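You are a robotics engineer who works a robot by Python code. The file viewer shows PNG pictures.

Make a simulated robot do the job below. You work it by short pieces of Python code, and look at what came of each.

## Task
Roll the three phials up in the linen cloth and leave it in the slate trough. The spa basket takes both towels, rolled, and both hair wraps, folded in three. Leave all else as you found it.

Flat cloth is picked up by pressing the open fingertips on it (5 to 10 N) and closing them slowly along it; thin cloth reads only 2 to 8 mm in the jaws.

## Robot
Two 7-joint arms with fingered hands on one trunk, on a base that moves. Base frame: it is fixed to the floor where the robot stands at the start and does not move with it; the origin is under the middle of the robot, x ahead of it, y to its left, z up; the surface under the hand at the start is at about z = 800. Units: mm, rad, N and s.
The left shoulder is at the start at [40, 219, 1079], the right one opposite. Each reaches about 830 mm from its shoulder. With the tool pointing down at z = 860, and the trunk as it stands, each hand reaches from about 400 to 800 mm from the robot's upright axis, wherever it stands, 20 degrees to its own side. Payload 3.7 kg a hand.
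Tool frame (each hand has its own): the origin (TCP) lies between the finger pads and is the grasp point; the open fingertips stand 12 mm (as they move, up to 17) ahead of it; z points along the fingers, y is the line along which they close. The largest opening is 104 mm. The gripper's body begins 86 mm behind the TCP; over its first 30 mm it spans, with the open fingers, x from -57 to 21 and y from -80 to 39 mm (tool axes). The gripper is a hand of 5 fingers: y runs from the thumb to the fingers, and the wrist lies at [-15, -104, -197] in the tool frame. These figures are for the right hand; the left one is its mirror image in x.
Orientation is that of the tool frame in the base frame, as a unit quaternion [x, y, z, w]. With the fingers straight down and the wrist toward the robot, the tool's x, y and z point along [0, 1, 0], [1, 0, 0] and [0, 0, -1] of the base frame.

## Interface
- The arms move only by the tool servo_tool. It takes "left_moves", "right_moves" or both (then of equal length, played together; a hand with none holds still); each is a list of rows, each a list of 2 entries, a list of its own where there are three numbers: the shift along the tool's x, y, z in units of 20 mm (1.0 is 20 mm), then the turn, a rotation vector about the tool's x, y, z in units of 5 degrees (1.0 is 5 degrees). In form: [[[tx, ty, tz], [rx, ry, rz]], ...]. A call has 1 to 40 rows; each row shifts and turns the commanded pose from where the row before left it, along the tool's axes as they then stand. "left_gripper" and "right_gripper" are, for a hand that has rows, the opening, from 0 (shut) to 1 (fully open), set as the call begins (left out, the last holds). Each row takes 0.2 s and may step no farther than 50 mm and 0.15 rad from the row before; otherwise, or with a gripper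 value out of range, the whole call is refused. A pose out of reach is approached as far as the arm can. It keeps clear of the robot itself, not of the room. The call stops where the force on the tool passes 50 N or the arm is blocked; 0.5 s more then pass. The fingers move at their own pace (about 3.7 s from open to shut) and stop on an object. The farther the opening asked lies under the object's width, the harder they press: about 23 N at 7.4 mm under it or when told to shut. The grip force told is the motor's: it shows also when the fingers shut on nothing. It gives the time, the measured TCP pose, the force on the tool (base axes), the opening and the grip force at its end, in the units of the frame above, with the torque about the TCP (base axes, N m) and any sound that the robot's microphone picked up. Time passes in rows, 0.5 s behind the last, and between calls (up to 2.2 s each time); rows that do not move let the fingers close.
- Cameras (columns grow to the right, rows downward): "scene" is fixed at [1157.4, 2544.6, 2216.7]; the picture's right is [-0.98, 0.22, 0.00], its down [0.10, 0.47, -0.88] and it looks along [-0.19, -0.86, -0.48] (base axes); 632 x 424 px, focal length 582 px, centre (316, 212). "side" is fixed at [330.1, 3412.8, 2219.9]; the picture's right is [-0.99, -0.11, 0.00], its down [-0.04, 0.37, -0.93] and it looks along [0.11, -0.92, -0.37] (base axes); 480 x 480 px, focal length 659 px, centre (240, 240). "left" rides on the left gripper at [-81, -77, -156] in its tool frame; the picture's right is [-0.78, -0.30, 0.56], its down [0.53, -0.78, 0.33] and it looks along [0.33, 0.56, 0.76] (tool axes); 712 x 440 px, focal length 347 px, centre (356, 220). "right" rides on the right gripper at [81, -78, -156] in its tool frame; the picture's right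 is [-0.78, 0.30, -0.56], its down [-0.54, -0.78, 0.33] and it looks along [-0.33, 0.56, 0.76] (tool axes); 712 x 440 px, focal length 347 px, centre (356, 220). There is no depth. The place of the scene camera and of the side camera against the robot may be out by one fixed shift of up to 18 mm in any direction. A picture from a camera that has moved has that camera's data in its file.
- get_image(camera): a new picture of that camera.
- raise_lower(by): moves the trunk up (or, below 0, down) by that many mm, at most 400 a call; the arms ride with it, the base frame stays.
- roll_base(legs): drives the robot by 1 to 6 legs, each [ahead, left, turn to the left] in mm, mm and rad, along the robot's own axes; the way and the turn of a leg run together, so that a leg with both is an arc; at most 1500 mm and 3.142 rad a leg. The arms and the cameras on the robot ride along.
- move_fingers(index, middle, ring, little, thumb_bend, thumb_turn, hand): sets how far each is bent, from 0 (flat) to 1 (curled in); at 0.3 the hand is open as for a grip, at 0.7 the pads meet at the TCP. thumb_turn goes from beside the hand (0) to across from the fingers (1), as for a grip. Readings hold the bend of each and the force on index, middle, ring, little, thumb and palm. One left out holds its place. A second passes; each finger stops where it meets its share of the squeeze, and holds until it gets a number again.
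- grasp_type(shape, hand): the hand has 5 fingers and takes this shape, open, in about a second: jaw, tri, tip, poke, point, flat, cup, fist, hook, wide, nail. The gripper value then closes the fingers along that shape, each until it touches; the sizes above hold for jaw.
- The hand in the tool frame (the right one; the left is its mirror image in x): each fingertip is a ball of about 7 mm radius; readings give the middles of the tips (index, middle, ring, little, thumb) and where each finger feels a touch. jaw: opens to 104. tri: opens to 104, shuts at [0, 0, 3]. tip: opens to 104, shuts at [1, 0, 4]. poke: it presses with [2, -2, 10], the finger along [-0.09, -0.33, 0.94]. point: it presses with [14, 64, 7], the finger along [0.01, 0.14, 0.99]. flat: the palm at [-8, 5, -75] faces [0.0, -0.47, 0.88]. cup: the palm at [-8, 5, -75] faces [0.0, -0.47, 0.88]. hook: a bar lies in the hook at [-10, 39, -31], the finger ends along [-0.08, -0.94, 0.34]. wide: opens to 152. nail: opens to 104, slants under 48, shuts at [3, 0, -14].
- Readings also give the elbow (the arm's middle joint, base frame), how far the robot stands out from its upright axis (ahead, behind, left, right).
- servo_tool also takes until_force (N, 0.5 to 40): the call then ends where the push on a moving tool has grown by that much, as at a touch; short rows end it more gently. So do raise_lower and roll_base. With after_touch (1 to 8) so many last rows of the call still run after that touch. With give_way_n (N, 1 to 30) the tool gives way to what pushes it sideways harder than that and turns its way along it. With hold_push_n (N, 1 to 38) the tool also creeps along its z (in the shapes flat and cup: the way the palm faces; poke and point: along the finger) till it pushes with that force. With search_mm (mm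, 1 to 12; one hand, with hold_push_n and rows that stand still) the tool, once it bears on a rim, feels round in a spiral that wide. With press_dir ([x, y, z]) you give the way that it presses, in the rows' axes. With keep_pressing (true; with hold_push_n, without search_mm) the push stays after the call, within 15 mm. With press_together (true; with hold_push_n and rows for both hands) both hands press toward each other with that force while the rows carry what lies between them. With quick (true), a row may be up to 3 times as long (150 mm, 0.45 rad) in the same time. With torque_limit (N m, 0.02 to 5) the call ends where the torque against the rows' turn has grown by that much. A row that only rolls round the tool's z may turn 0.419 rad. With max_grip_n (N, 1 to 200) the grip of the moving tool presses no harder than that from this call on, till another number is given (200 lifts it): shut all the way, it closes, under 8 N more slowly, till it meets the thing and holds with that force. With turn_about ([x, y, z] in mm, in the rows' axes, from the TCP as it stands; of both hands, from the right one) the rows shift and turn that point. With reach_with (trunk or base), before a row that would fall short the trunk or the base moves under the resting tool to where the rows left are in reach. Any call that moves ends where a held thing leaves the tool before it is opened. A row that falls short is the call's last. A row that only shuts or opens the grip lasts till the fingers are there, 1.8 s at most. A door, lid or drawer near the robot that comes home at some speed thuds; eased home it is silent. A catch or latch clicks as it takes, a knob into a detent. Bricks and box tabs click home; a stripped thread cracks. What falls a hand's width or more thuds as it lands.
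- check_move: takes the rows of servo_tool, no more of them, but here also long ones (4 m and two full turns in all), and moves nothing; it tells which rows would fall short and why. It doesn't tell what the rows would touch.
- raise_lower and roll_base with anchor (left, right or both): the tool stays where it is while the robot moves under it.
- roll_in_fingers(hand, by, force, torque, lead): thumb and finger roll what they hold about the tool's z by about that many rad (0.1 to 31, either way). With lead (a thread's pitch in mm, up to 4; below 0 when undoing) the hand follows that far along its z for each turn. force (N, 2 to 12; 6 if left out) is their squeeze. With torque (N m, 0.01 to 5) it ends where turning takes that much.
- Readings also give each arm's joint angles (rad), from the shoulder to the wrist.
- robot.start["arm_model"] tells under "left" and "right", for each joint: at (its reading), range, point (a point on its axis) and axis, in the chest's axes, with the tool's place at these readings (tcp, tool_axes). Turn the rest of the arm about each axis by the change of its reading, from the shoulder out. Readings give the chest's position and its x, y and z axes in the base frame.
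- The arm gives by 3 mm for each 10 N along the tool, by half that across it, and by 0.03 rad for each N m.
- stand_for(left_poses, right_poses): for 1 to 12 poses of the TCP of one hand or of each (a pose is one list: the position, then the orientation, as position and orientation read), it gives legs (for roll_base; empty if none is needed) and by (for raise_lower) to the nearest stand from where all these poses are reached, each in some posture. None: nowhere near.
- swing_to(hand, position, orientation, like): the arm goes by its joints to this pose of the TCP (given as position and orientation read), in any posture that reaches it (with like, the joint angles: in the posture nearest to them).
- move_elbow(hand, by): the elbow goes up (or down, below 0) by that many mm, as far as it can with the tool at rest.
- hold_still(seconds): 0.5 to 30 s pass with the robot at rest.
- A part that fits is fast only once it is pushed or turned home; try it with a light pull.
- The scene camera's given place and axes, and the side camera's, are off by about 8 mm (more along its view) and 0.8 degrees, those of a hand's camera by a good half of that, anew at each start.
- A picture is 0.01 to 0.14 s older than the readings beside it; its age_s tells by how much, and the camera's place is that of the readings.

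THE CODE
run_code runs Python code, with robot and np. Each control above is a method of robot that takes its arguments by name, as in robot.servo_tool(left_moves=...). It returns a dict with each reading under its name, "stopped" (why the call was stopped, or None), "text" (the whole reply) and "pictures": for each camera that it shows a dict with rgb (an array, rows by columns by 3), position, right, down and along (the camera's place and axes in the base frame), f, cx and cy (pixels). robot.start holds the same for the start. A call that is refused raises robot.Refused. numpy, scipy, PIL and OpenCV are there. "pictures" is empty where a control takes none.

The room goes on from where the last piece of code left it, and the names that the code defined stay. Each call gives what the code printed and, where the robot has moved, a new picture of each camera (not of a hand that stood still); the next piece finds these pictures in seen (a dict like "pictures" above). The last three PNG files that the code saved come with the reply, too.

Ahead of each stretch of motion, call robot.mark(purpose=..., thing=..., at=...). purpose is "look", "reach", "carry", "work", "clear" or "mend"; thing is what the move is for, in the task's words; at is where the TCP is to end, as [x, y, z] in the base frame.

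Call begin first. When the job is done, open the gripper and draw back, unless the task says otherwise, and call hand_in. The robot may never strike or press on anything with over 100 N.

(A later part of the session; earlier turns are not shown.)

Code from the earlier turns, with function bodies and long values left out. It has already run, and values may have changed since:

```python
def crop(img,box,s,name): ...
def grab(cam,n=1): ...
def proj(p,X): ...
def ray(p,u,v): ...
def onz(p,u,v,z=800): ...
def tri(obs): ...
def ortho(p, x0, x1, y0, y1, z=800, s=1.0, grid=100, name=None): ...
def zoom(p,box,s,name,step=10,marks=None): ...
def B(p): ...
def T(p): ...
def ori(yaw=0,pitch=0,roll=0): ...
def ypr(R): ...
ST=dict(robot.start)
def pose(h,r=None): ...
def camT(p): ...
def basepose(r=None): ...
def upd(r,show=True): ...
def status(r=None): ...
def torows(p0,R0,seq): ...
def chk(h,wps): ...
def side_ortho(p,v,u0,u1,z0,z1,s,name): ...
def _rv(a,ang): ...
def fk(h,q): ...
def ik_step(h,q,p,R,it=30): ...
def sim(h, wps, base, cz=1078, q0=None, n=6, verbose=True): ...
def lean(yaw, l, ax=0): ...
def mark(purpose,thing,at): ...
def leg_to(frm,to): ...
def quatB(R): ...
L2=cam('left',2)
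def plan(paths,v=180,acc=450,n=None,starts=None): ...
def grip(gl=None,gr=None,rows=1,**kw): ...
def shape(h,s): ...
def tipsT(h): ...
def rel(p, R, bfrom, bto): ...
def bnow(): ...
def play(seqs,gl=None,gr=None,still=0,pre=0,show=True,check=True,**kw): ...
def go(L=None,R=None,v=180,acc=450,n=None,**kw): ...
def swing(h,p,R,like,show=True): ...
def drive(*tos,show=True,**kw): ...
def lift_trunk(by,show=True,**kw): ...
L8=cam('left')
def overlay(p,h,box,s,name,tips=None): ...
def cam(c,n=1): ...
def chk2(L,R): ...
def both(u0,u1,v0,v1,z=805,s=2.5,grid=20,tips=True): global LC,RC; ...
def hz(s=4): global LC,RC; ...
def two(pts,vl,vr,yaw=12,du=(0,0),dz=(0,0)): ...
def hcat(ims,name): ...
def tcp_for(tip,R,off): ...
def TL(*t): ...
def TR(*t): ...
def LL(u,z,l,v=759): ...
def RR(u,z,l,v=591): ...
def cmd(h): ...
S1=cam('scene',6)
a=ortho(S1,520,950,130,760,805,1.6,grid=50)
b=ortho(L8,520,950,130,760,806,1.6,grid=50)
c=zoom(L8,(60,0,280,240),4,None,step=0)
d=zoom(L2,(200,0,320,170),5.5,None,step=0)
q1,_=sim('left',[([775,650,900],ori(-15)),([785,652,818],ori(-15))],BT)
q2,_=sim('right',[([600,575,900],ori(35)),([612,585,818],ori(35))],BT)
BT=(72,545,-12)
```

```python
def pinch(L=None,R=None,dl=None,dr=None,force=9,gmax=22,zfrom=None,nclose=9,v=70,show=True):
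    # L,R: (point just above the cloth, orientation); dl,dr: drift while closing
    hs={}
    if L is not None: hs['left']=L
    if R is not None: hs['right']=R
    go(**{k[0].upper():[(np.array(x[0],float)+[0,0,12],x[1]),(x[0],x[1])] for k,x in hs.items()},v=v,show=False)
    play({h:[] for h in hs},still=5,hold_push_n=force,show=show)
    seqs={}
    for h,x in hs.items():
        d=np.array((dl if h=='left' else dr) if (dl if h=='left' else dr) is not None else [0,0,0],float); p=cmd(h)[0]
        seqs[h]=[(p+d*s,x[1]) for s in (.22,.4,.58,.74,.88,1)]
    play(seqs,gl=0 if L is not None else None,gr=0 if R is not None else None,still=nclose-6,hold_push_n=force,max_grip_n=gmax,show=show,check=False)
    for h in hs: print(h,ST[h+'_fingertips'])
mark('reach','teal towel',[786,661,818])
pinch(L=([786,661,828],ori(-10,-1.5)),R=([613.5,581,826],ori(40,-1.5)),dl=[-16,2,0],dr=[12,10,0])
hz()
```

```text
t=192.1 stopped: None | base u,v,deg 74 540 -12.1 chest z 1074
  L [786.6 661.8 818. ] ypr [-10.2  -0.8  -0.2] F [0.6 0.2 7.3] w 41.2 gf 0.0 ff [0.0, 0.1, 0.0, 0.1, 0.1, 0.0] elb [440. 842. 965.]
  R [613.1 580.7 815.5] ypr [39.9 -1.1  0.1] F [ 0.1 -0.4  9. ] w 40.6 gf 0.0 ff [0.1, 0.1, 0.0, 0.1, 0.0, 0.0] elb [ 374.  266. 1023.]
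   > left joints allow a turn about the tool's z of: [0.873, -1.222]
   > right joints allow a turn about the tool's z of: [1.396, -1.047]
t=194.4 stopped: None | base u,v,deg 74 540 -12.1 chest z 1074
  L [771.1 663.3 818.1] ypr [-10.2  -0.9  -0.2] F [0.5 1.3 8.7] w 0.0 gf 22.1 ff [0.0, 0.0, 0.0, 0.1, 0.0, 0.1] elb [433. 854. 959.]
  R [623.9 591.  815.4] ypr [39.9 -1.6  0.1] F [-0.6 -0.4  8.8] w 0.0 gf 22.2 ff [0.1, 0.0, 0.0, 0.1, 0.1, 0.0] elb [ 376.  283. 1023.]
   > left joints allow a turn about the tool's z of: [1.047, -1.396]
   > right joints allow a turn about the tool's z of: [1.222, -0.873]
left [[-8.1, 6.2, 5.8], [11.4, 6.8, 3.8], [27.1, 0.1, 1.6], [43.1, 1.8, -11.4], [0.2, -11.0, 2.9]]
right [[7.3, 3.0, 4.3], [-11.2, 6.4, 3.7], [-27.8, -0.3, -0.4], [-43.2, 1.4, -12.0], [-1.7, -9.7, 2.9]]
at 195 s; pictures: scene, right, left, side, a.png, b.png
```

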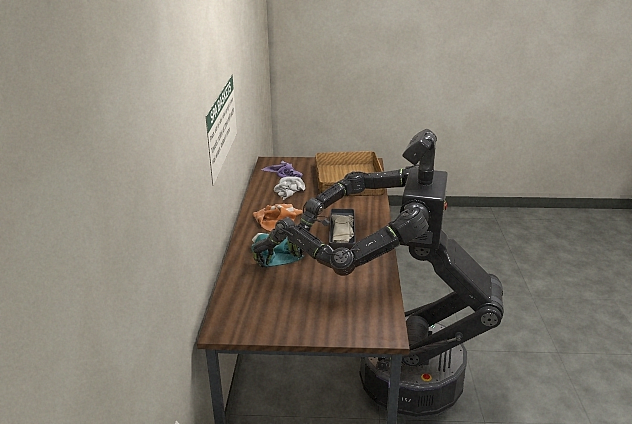

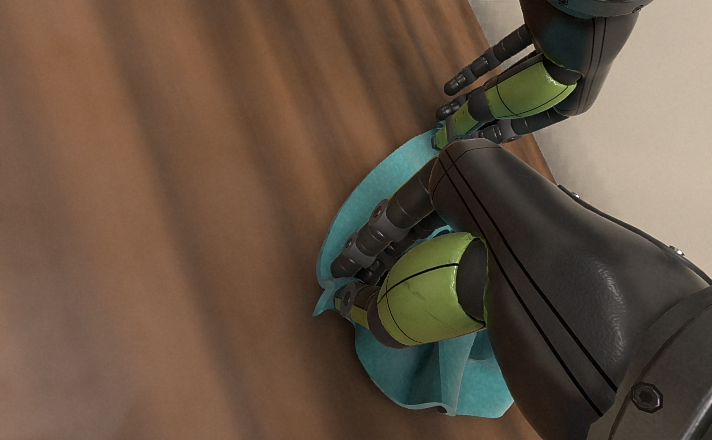

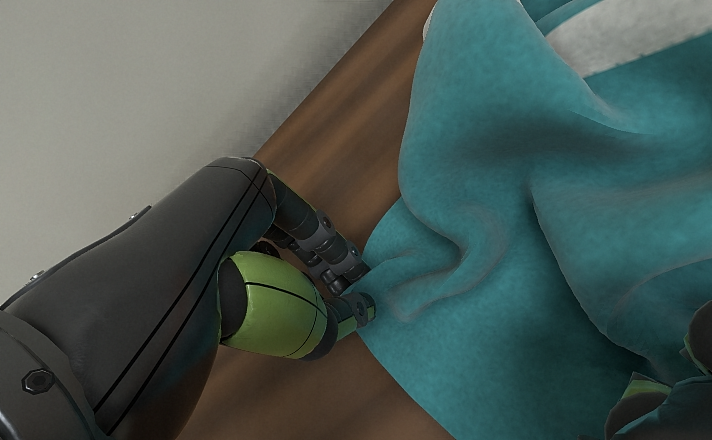

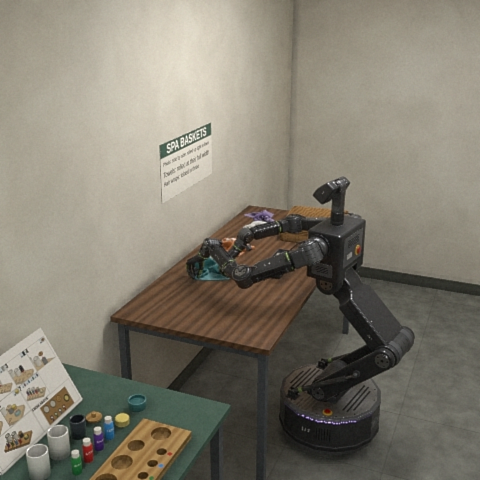

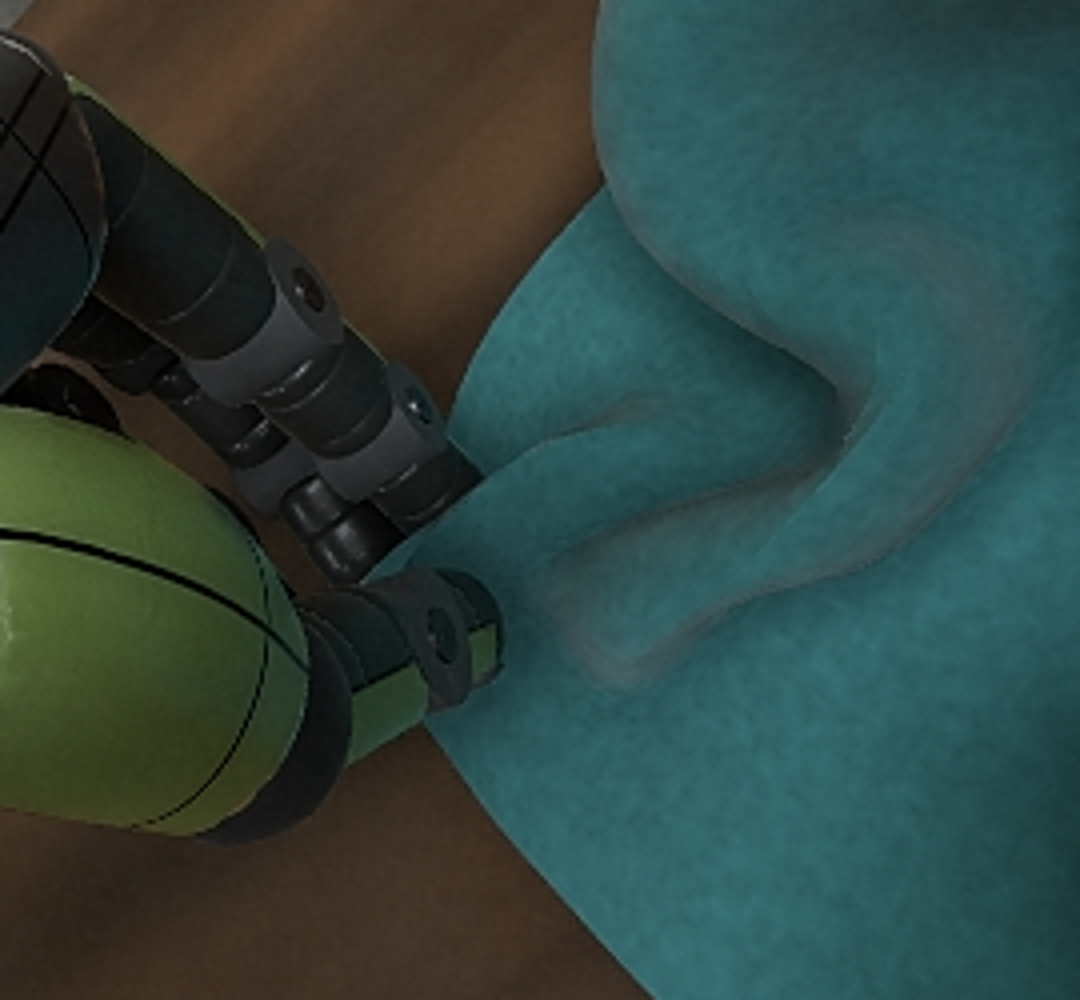

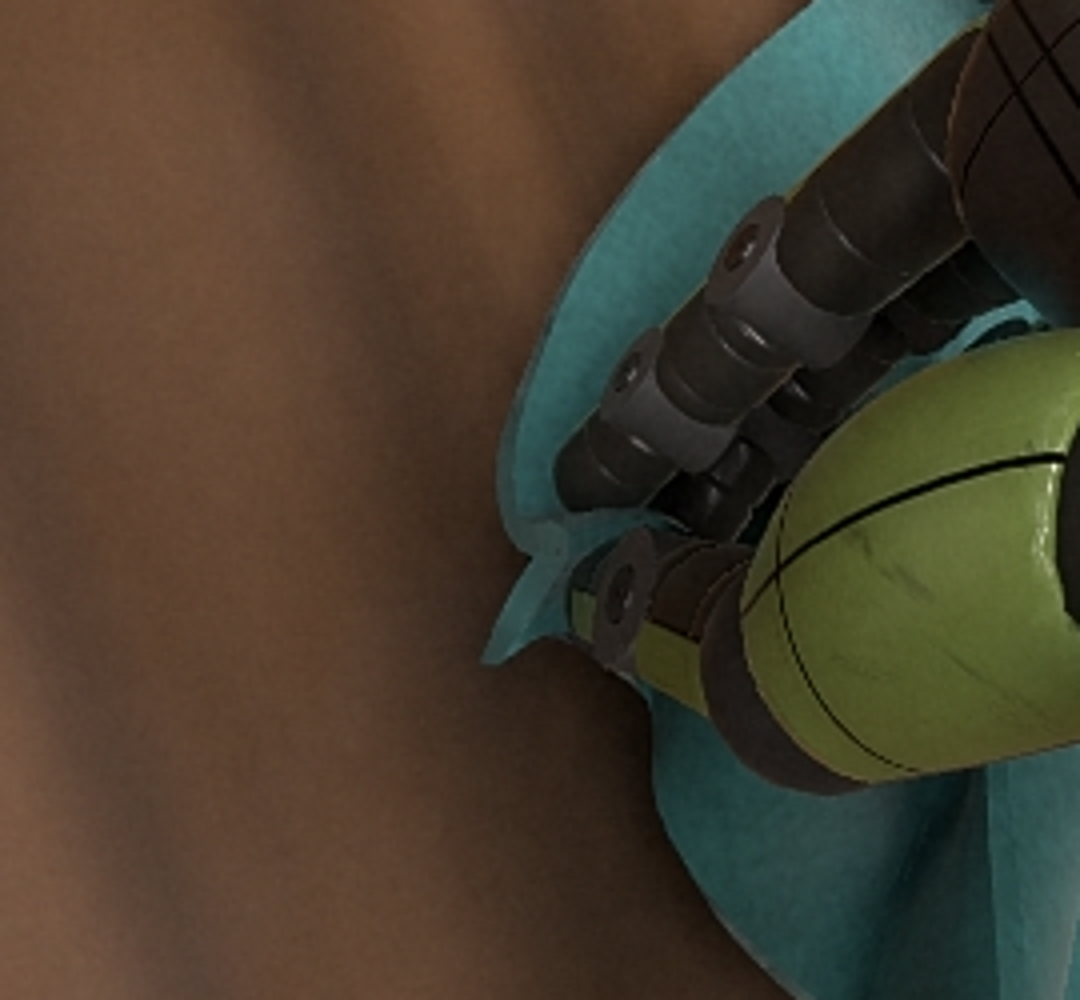

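```python
def pair(M,phi,d,dz=0):
    e=np.array([np.cos(np.radians(phi)),np.sin(np.radians(phi)),0]); M=np.array(M,float)
    return M+e*d/2+[2,4,dz/2+1],M-e*d/2-[2,4,dz/2+1]
Lw=[];Rw=[]
for M,phi,d,yl,yr,l in[((698,620,880),30,160,-9,42,3),((692,600,1000),48,160,-4,50,15),((665,590,1130),68,161,2,60,30),((625,590,1245),78,162,5,65,42)]:
    a,b=pair(M,phi,d); Lw.append((a,lean(yl,l,-12))); Rw.append((b,lean(yr,l,-12)))
print(chk2(Lw,Rw))
mark('work','teal towel',Lw[-1][0])
go(L=Lw,R=Rw,v=150,acc=300)
def views(box1=(200,60,420,330),box2=(160,100,360,340),s=4,name='c.png'):
    global SC,DC
    SC=cam('scene',3); DC=cam('side',3)
    hcat([zoom(SC,box1,s,None,step=0),zoom(DC,box2,s*(box1[3]-box1[1])/(box2[3]-box2[1]),None,step=0)],name)
views(s=3.3)
```

```text
every row is in reach
t=199.3 stopped: None | base u,v,deg 74 540 -12.1 chest z 1075
  L [ 641.   676.1 1240.8] ypr [ 10.3  40.1 -15.1] F [ 0.2 -0.8 -0.3] w 0.0 gf 22.1 ff [0.0, 0.0, 0.0, 0.0, 0.0, 0.0] elb [ 441.  891. 1091.]
  R [ 607.6  506.6 1241.5] ypr [ 68.    8.7 -40.9] F [ 0.3 -0.  -0.3] w 0.0 gf 21.9 ff [0.1, 0.0, 0.1, 0.0, 0.0, 0.0] elb [ 326.  216. 1227.]
   > left joints allow a turn about the tool's z of: [3.665, -2.094]
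   > right joints allow a turn about the tool's z of: [2.443, -1.047]
at 202 s; pictures: scene, right, left, side, c.png
```

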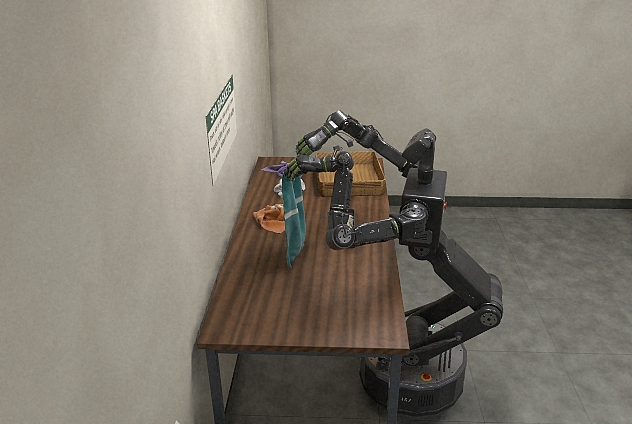

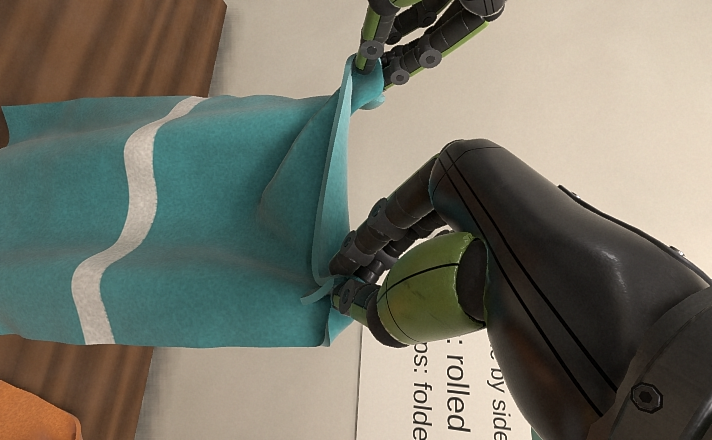

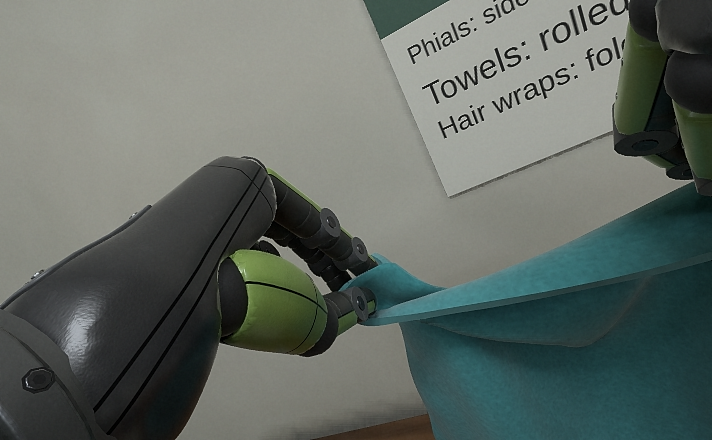

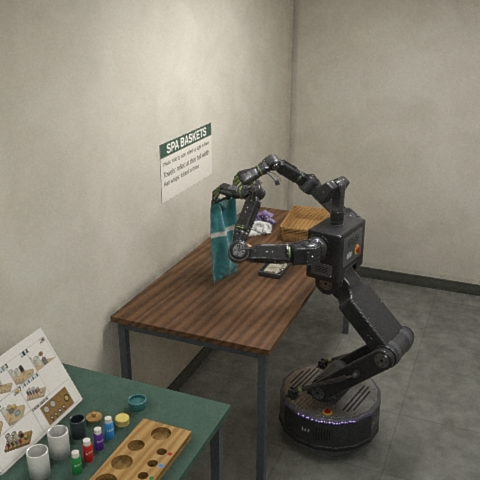

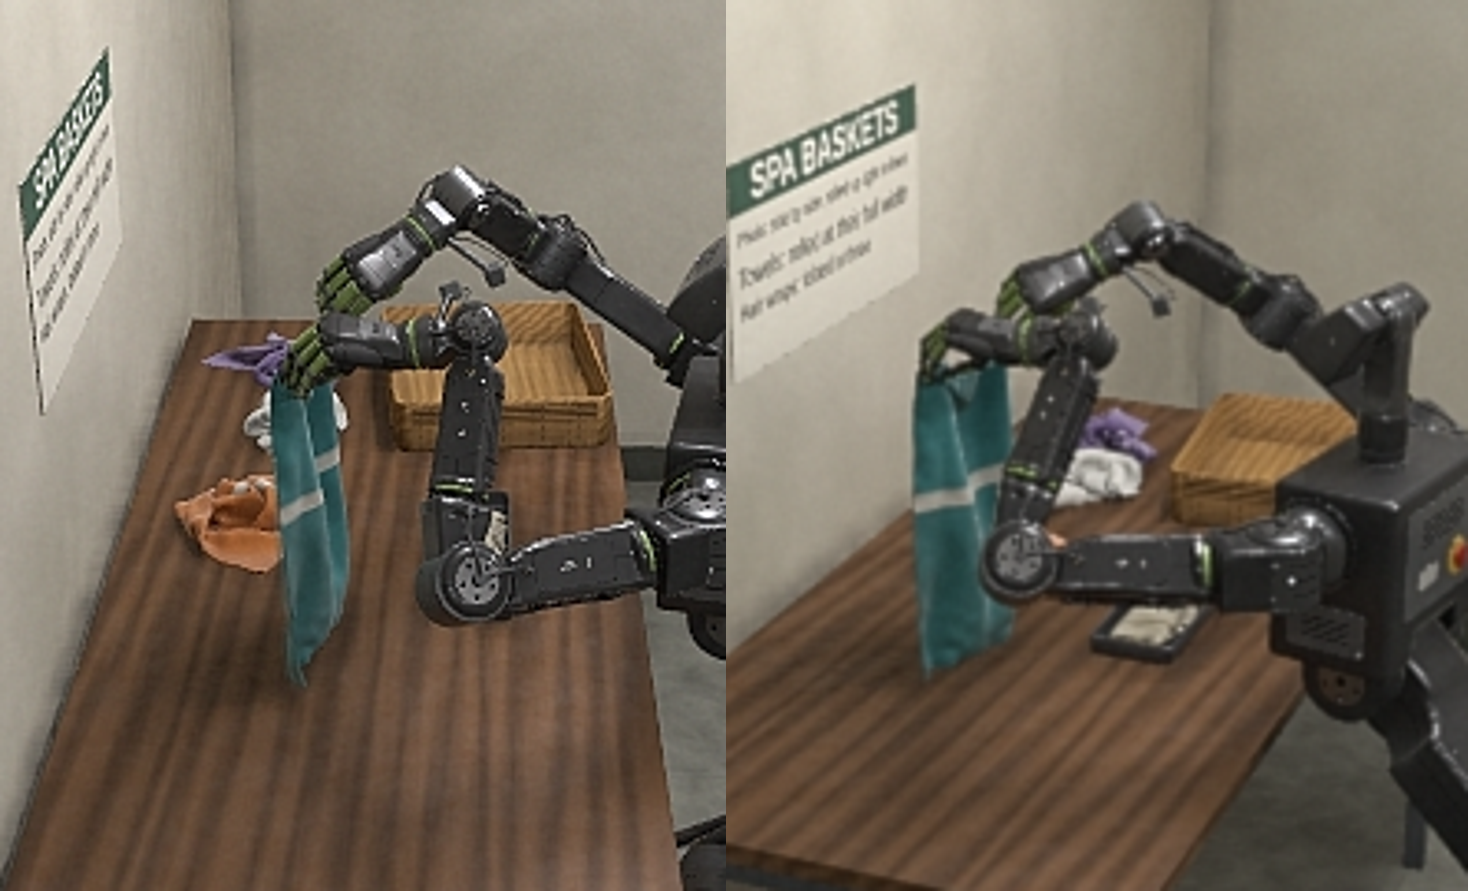

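```python
print(tri([(SC,290.5,267.5),(DC,214.5,282)]), tri([(SC,285,215),(DC,211,234.5)]))
BW=(-20,860,0); BW2=(-140,860,0)
def lay_wps(pts,vm):
    Lw=[];Rw=[]
    for u,z,yl,yr,l in pts:
        a,b=pair((u,vm,z),90,161); Lw.append((a,lean(yl,l,0))); Rw.append((b,lean(yr,l,0)))
    return Lw,Rw
Lw,Rw=lay_wps([(780,1245,15,70,45),(700,1185,22,78,40),(560,1050,35,90,25),(450,900,50,102,8),(410,850,56,106,0)],860)
q1,_=sim('left',Lw,BW);q2,_=sim('right',Rw,BW)
```

```text
(array([652.1, 655. , 797.8]), [np.float64(9.163847059898876), np.float64(9.163847059898595)]) (array([ 672.7,  637.4, 1045.6]), [np.float64(6.475325466237081), np.float64(6.475325466236982)])
  err 4 0.01 q [ 1.89 -0.13 -0.99  0.28  0.33 -0.81  0.9 ] margin 0.24 j4 elbow [ 312. 1019. 1189.] wrist [ 565.  932. 1308.]
  err 0 0.00 q [ 1.69  0.17 -1.06  1.12  0.3  -1.38  1.21] margin 0.57 j2 elbow [ 331. 1114. 1127.] wrist [ 497.  919. 1271.]
  err 0 0.00 q [ 1.65  0.36 -1.31  1.71  0.61 -1.9   1.73] margin 0.10 j6 elbow [ 322. 1170. 1109.] wrist [ 393.  897. 1190.]
  err 0 0.00 q [ 1.9   0.3  -1.91  1.91  1.25 -1.75  2.47] margin 0.25 j6 elbow [ 313. 1152. 1173.] wrist [ 347.  874. 1085.]
  err 0 0.00 q [ 1.92  0.22 -2.05  1.91  1.44 -1.64  2.6 ] margin 0.37 j6 elbow [ 316. 1128. 1179.] wrist [ 341.  866. 1048.]
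  err 80 0.05 q [ 1.96 -0.05 -1.03  0.05  1.67 -1.06 -1.44] margin 0.02 j4 elbow [ 307.  672. 1208.] wrist [ 579.  684. 1318.]
  err 608 2.42 q [ 2.95 -0.38 -0.85  0.05  1.85 -1.99 -2.98] margin 0.02 j4 elbow [  62.  770. 1364.] wrist [ 117.  876. 1632.]
  err 554 2.16 q [ 2.95 -0.38 -1.29  0.05  1.42 -1.93 -2.98] margin 0.02 j4 elbow [  69.  774. 1361.] wrist [ 123.  879. 1630.]
  err 754 2.35 q [ 2.94 -0.38 -1.56  0.05  1.2  -1.63 -2.98] margin 0.02 j4 elbow [  77.  775. 1359.] wrist [ 133.  880. 1628.]
  err 752 2.46 q [ 2.68 -0.38 -1.59  0.05  1.21 -1.38 -2.98] margin 0.02 j4 elbow [ 146.  775. 1336.] wrist [ 266.  880. 1582.]
at 202 s; pictures: none, as the robot has not moved
```

```python
BW=(20,860,0); BW2=(-150,860,0)
Lw,Rw=lay_wps([(770,1250,15,50,45),(700,1195,22,65,38),(580,1060,35,88,25),(485,920,50,102,8),(445,855,56,106,0)],860)
q1,o1=sim('left',Lw,BW);q2,o2=sim('right',Rw,BW)
assert max(o[0] for o in o1+o2)<2
mark('carry','teal towel',Lw[-1][0])
pl=cmd('left');pr=cmd('right')
drive(BW)
print(chk2(Lw,Rw))
views(s=3.3)
```

```text
err 0 0.00 q [ 1.78  0.08 -0.98  0.86  0.28 -1.15  0.99] margin 0.49 j2 elbow [ 367. 1087. 1156.] wrist [ 558.  932. 1316.]
  err 0 0.00 q [ 1.69  0.21 -1.02  1.28  0.33 -1.54  1.19] margin 0.47 j6 elbow [ 369. 1128. 1128.] wrist [ 500.  919. 1288.]
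  err 0 0.00 q [ 1.75  0.38 -1.39  1.78  0.73 -1.91  1.82] margin 0.10 j6 elbow [ 355. 1178. 1138.] wrist [ 413.  897. 1200.]
  err 0 0.00 q [ 1.99  0.29 -1.94  1.92  1.33 -1.72  2.47] margin 0.29 j6 elbow [ 344. 1149. 1200.] wrist [ 382.  874. 1105.]
  err 0 0.00 q [ 1.96  0.21 -2.06  1.93  1.47 -1.62  2.62] margin 0.38 j6 elbow [ 353. 1126. 1189.] wrist [ 376.  866. 1053.]
  err 0 0.00 q [ 1.92  0.16 -1.1   0.56  1.43 -0.87 -0.71] margin 0.53 j4 elbow [ 352.  605. 1196.] wrist [ 589.  686. 1349.]
  err 0 0.00 q [ 1.84  0.37 -1.12  0.99  1.49 -1.09 -0.69] margin 0.77 j2 elbow [ 348.  542. 1167.] wrist [ 552.  675. 1331.]
  err 0 0.00 q [ 1.65  0.59 -1.15  1.49  1.69 -1.28 -0.76] margin 0.73 j6 elbow [ 331.  476. 1108.] wrist [ 505.  671. 1243.]
  err 0 0.00 q [ 1.42  0.68 -1.23  1.69  1.84 -1.31 -0.85] margin 0.70 j6 elbow [ 315.  453. 1047.] wrist [ 492.  676. 1119.]
  err 0 0.00 q [ 1.3   0.7  -1.29  1.71  1.88 -1.29 -0.91] margin 0.71 j6 elbow [ 307.  450. 1016.] wrist [ 486.  679. 1051.]
t=205.0 stopped: None | base u,v,deg 16 852 0.1 chest z 1076
  L [ 544.2 1111.1 1240.8] ypr [ 22.8  40.1 -15.2] F [ 0.2 -0.5 -0.2] w 0.0 gf 21.9 ff [0.0, 0.1, 0.0, 0.0, 0.0, 0.0] elb [ 303. 1276. 1091.]
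  R [ 547.8  938.8 1241.8] ypr [ 80.5   8.3 -41. ] F [ 0.3  0.3 -0.5] w 0.0 gf 21.6 ff [0.0, 0.0, 0.0, 0.1, 0.0, 0.1] elb [ 335.  595. 1228.]
every row is in reach
at 207 s; pictures: scene, right, left, side, c.png
```

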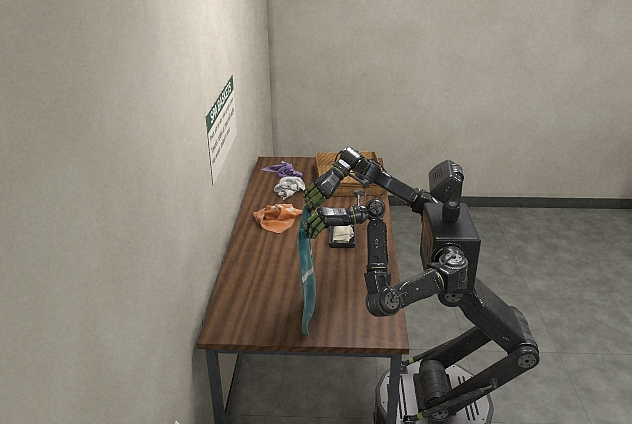

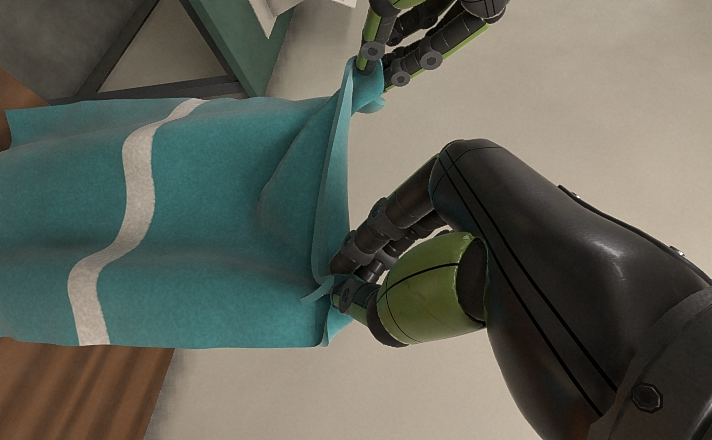

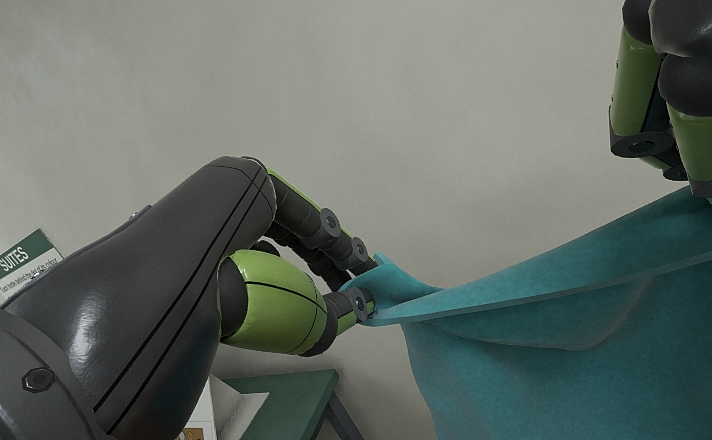

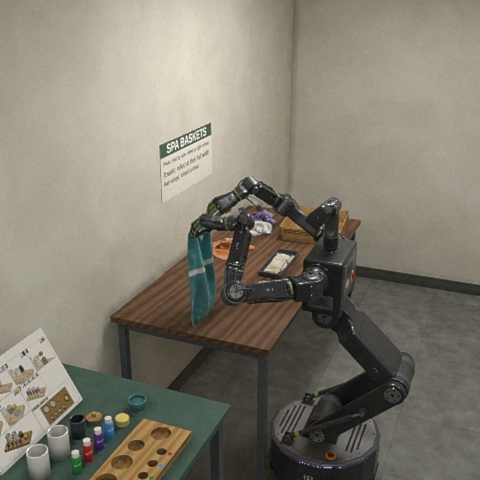

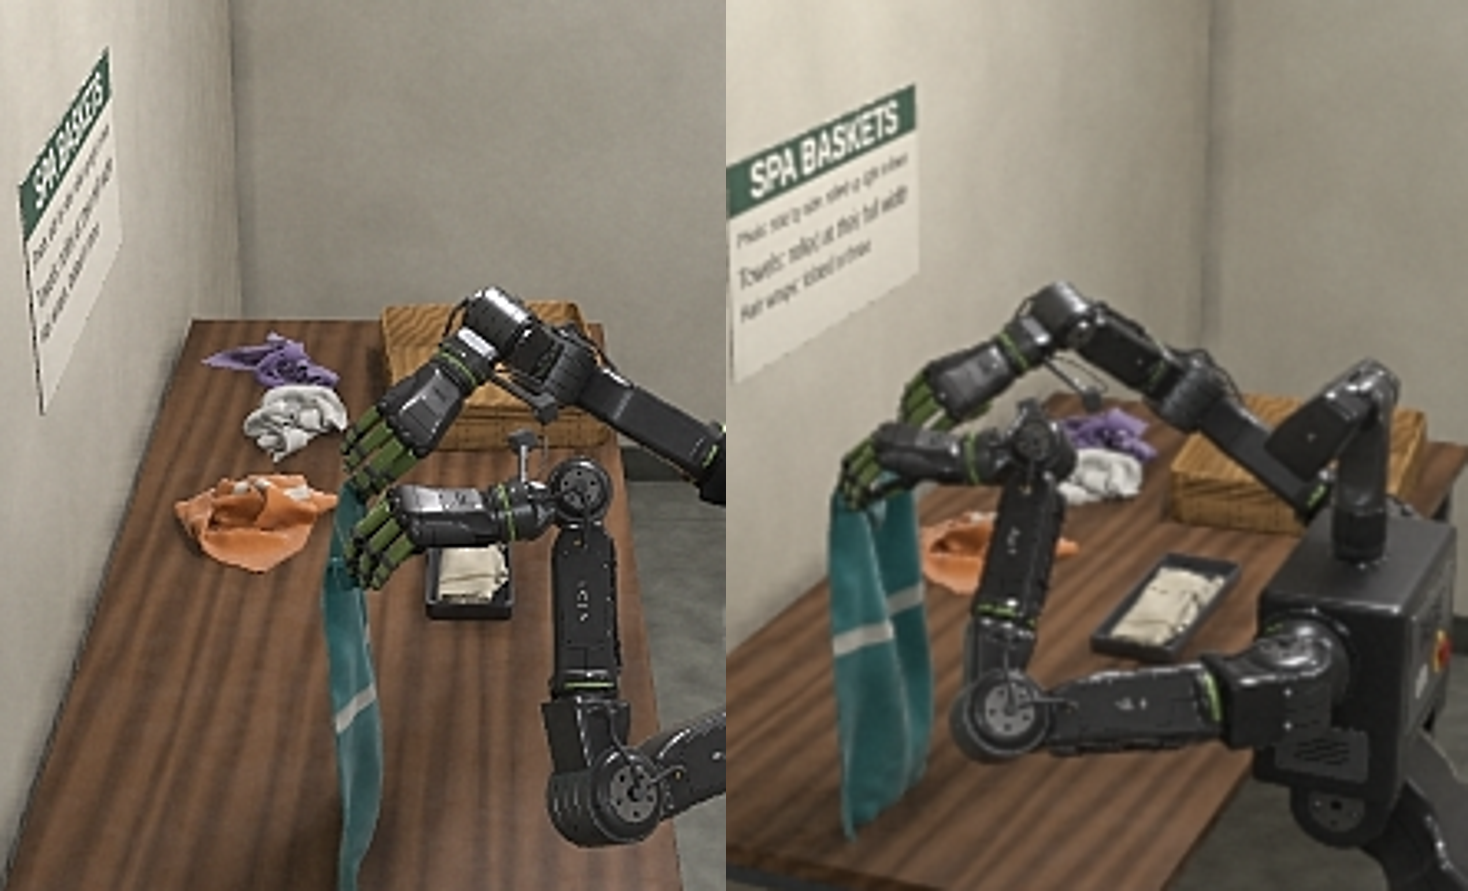

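```python
a,b=pair((680,905,1265),90,161)
Lw,Rw=lay_wps([(768,1255,15,50,45),(700,1205,22,65,38),(580,1075,35,88,25),(485,930,50,102,8),(445,860,56,106,0)],856)
Lw=[(a,lean(16,44,0))]+Lw; Rw=[(b,lean(60,44,0))]+Rw
go(L=Lw,R=Rw,v=170,acc=300)
views(box1=(200,160,420,350),box2=(120,180,320,360),s=3.3,name='a.png')
mark('carry','teal towel',[280,940,855])
drive((-150,856,0))
views(box1=(200,160,420,350),box2=(120,180,320,360),s=3.3)
```

```text
t=213.7 stopped: None | base u,v,deg 16 852 0.1 chest z 1074
  L [450.5 938.3 860.1] ypr [56.1  0.2 -0.5] F [-0.1 -0.5 -0.1] w 0.0 gf 22.2 ff [0.0, 0.0, 0.1, 0.0, 0.0, 0.0] elb [ 358. 1135. 1160.]
  R [441.  769.3 859. ] ypr [106.2  -0.2   0.2] F [ 0.1 -0.4  0.1] w 0.0 gf 22.3 ff [0.0, 0.1, 0.0, 0.0, 0.1, 0.1] elb [ 304.  446. 1014.]
   > left joints allow a turn about the tool's z of: [1.92, -1.047]
   > right joints allow a turn about the tool's z of: [2.094, -2.443]
t=218.2 stopped: None | base u,v,deg -148 860 0.4 chest z 1074
  L [283.6 942.4 860.3] ypr [56.1  0.1 -0.3] F [ 0.1 -0.7 -0.5] w 0.0 gf 21.7 ff [0.0, 0.0, 0.0, 0.1, 0.0, 0.0] elb [ 190. 1140. 1160.]
  R [274.9 772.8 859.6] ypr [106.2  -0.1   0.3] F [-0.   0.1 -0.1] w 0.0 gf 21.7 ff [0.0, 0.0, 0.1, 0.0, 0.0, 0.1] elb [ 139.  450. 1014.]
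at 218 s; pictures: scene, right, left, side, a.png, c.png
```

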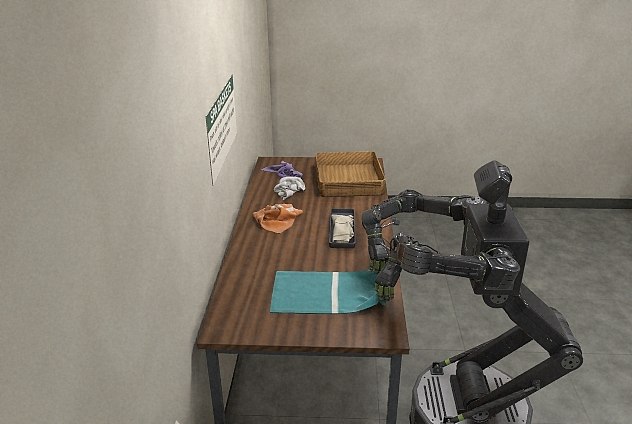

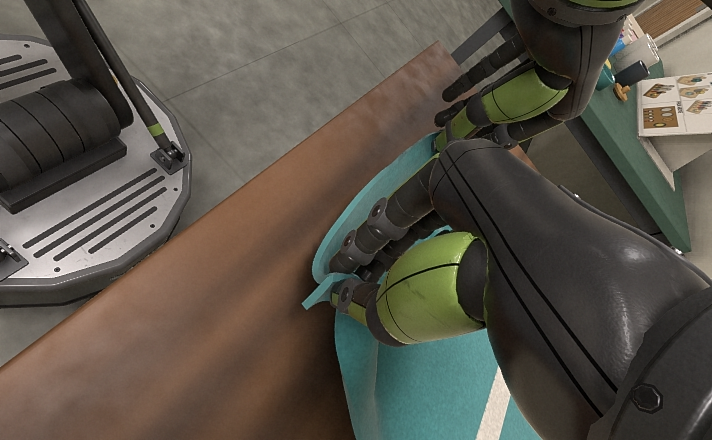

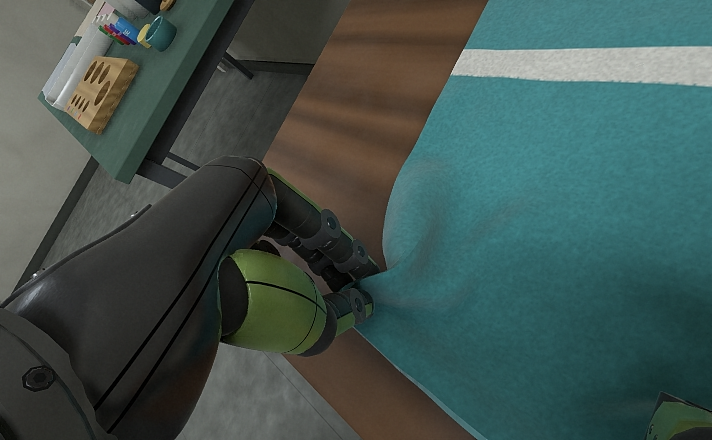

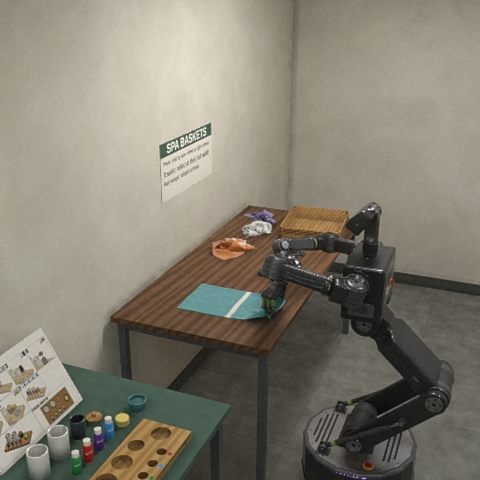

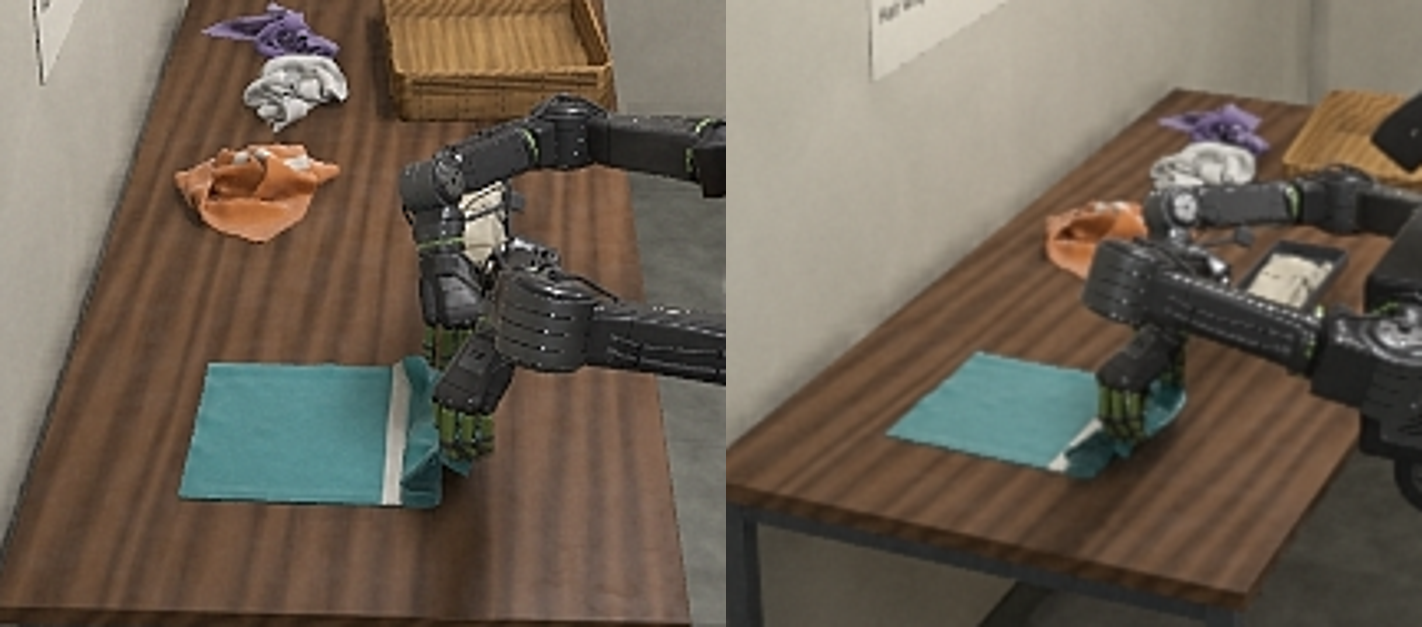

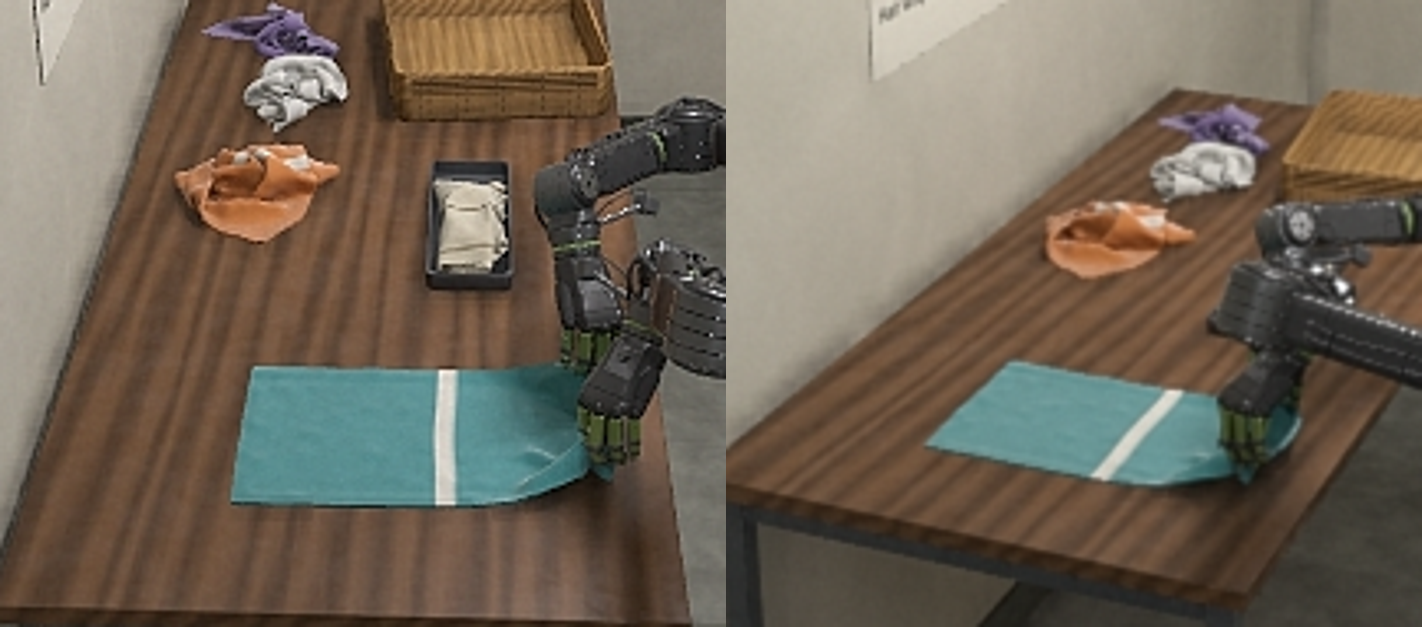

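```python
ortho(SC,200,800,660,1060,806,1.6,grid=50,name='a.png')
def fw(pts,vm=857,d=161):
    Lw=[];Rw=[]
    for u,z,l in pts:
        a,b=pair((u,vm,z),90,d); Lw.append((a+[1,0,0],lean(56,l,0))); Rw.append((b,lean(106,l,0)))
    return Lw,Rw
Lw,Rw=fw([(284,850,-4),(305,852,-14),(335,850,-24),(358,835,-32)])
print(chk2(Lw,Rw))
mark('work','teal towel',Lw[-1][0])
go(L=Lw,R=Rw,v=70,acc=200)
views(box1=(300,220,420,330),box2=(200,240,320,340),s=6)
```

```text
every row is in reach
t=221.6 stopped: None | base u,v,deg -148 860 0.4 chest z 1075
  L [361.6 941.4 836.6] ypr [ 59.8 -17.1  26.8] F [-0.1 -0.8  0.5] w 0.0 gf 22.6 ff [0.0, 0.0, 0.0, 0.0, 0.0, 0.0] elb [ 206. 1077. 1102.]
  R [355.  772.9 834.2] ypr [103.7   8.3  31.4] F [0.4 0.2 0.4] w 0.0 gf 21.8 ff [0.1, 0.0, 0.0, 0.1, 0.0, 0.0] elb [ 206.  674. 1032.]
   > left joints allow a turn about the tool's z of: [2.618, -0.349]
   > right joints allow a turn about the tool's z of: [0.0, 0.0]
at 222 s; pictures: scene, right, left, side, a.png, c.png
```

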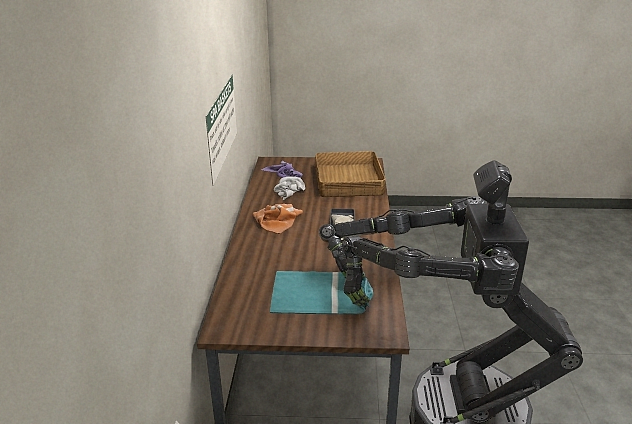

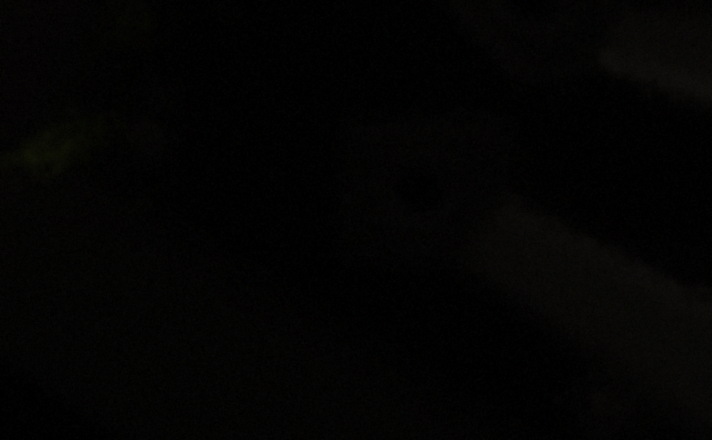

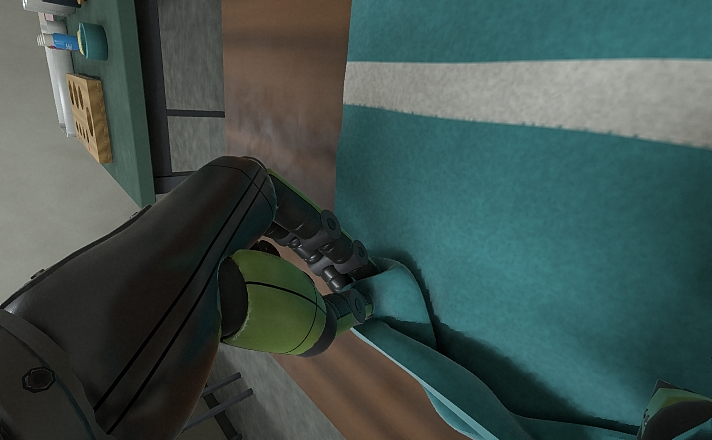

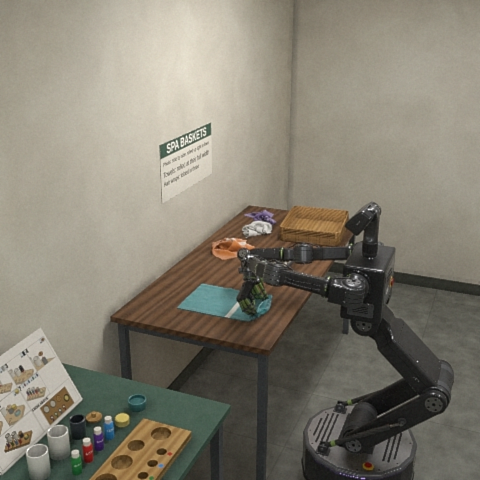

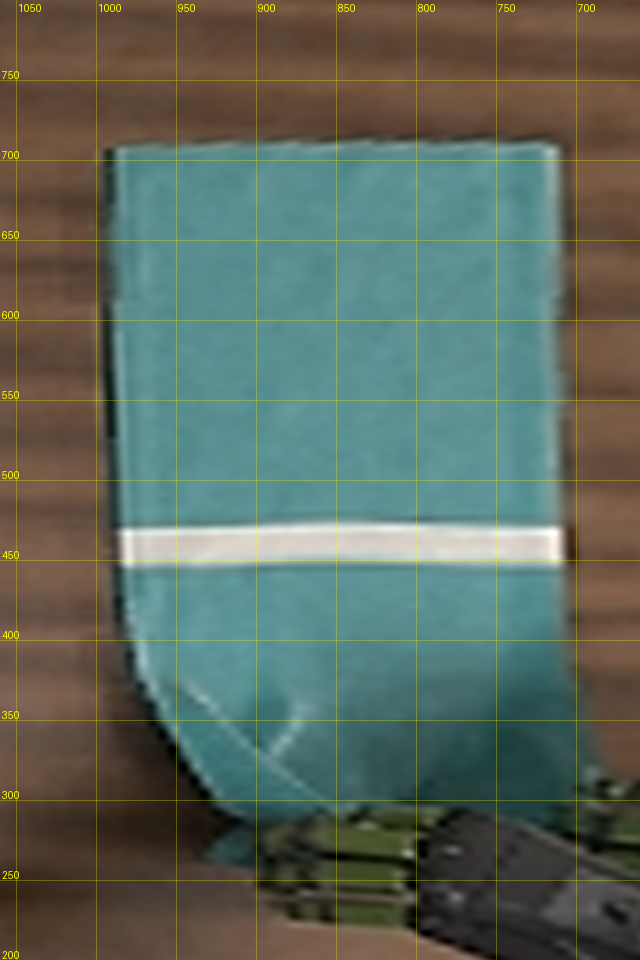

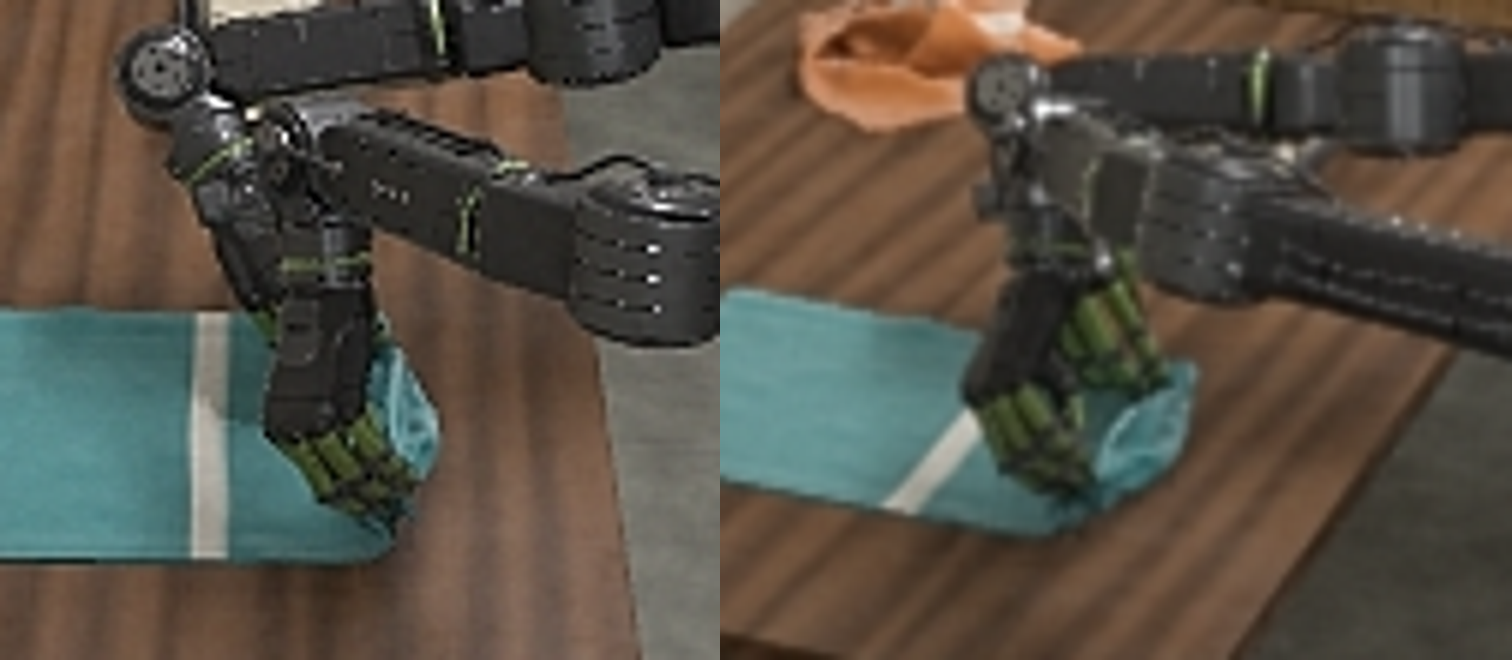

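```python
LC=cam('left',2); ortho(LC,240,500,700,1020,815,3,grid=20,name='a.png')
SC=cam('scene',10);DC=cam('side',10)
hcat([zoom(SC,(335,260,395,320),12,None,step=0),zoom(DC,(225,275,285,335),12,None,step=0)],'b.png')
print(ST['left_joint angles'],ST['right_joint angles'])
```

```text
[1.677, 0.047, -1.909, 1.0, 1.623, -1.843, 1.719] [1.408, -0.042, -1.189, 0.031, 1.929, -2.012, -1.463]
at 222 s; pictures: a.png, b.png
```

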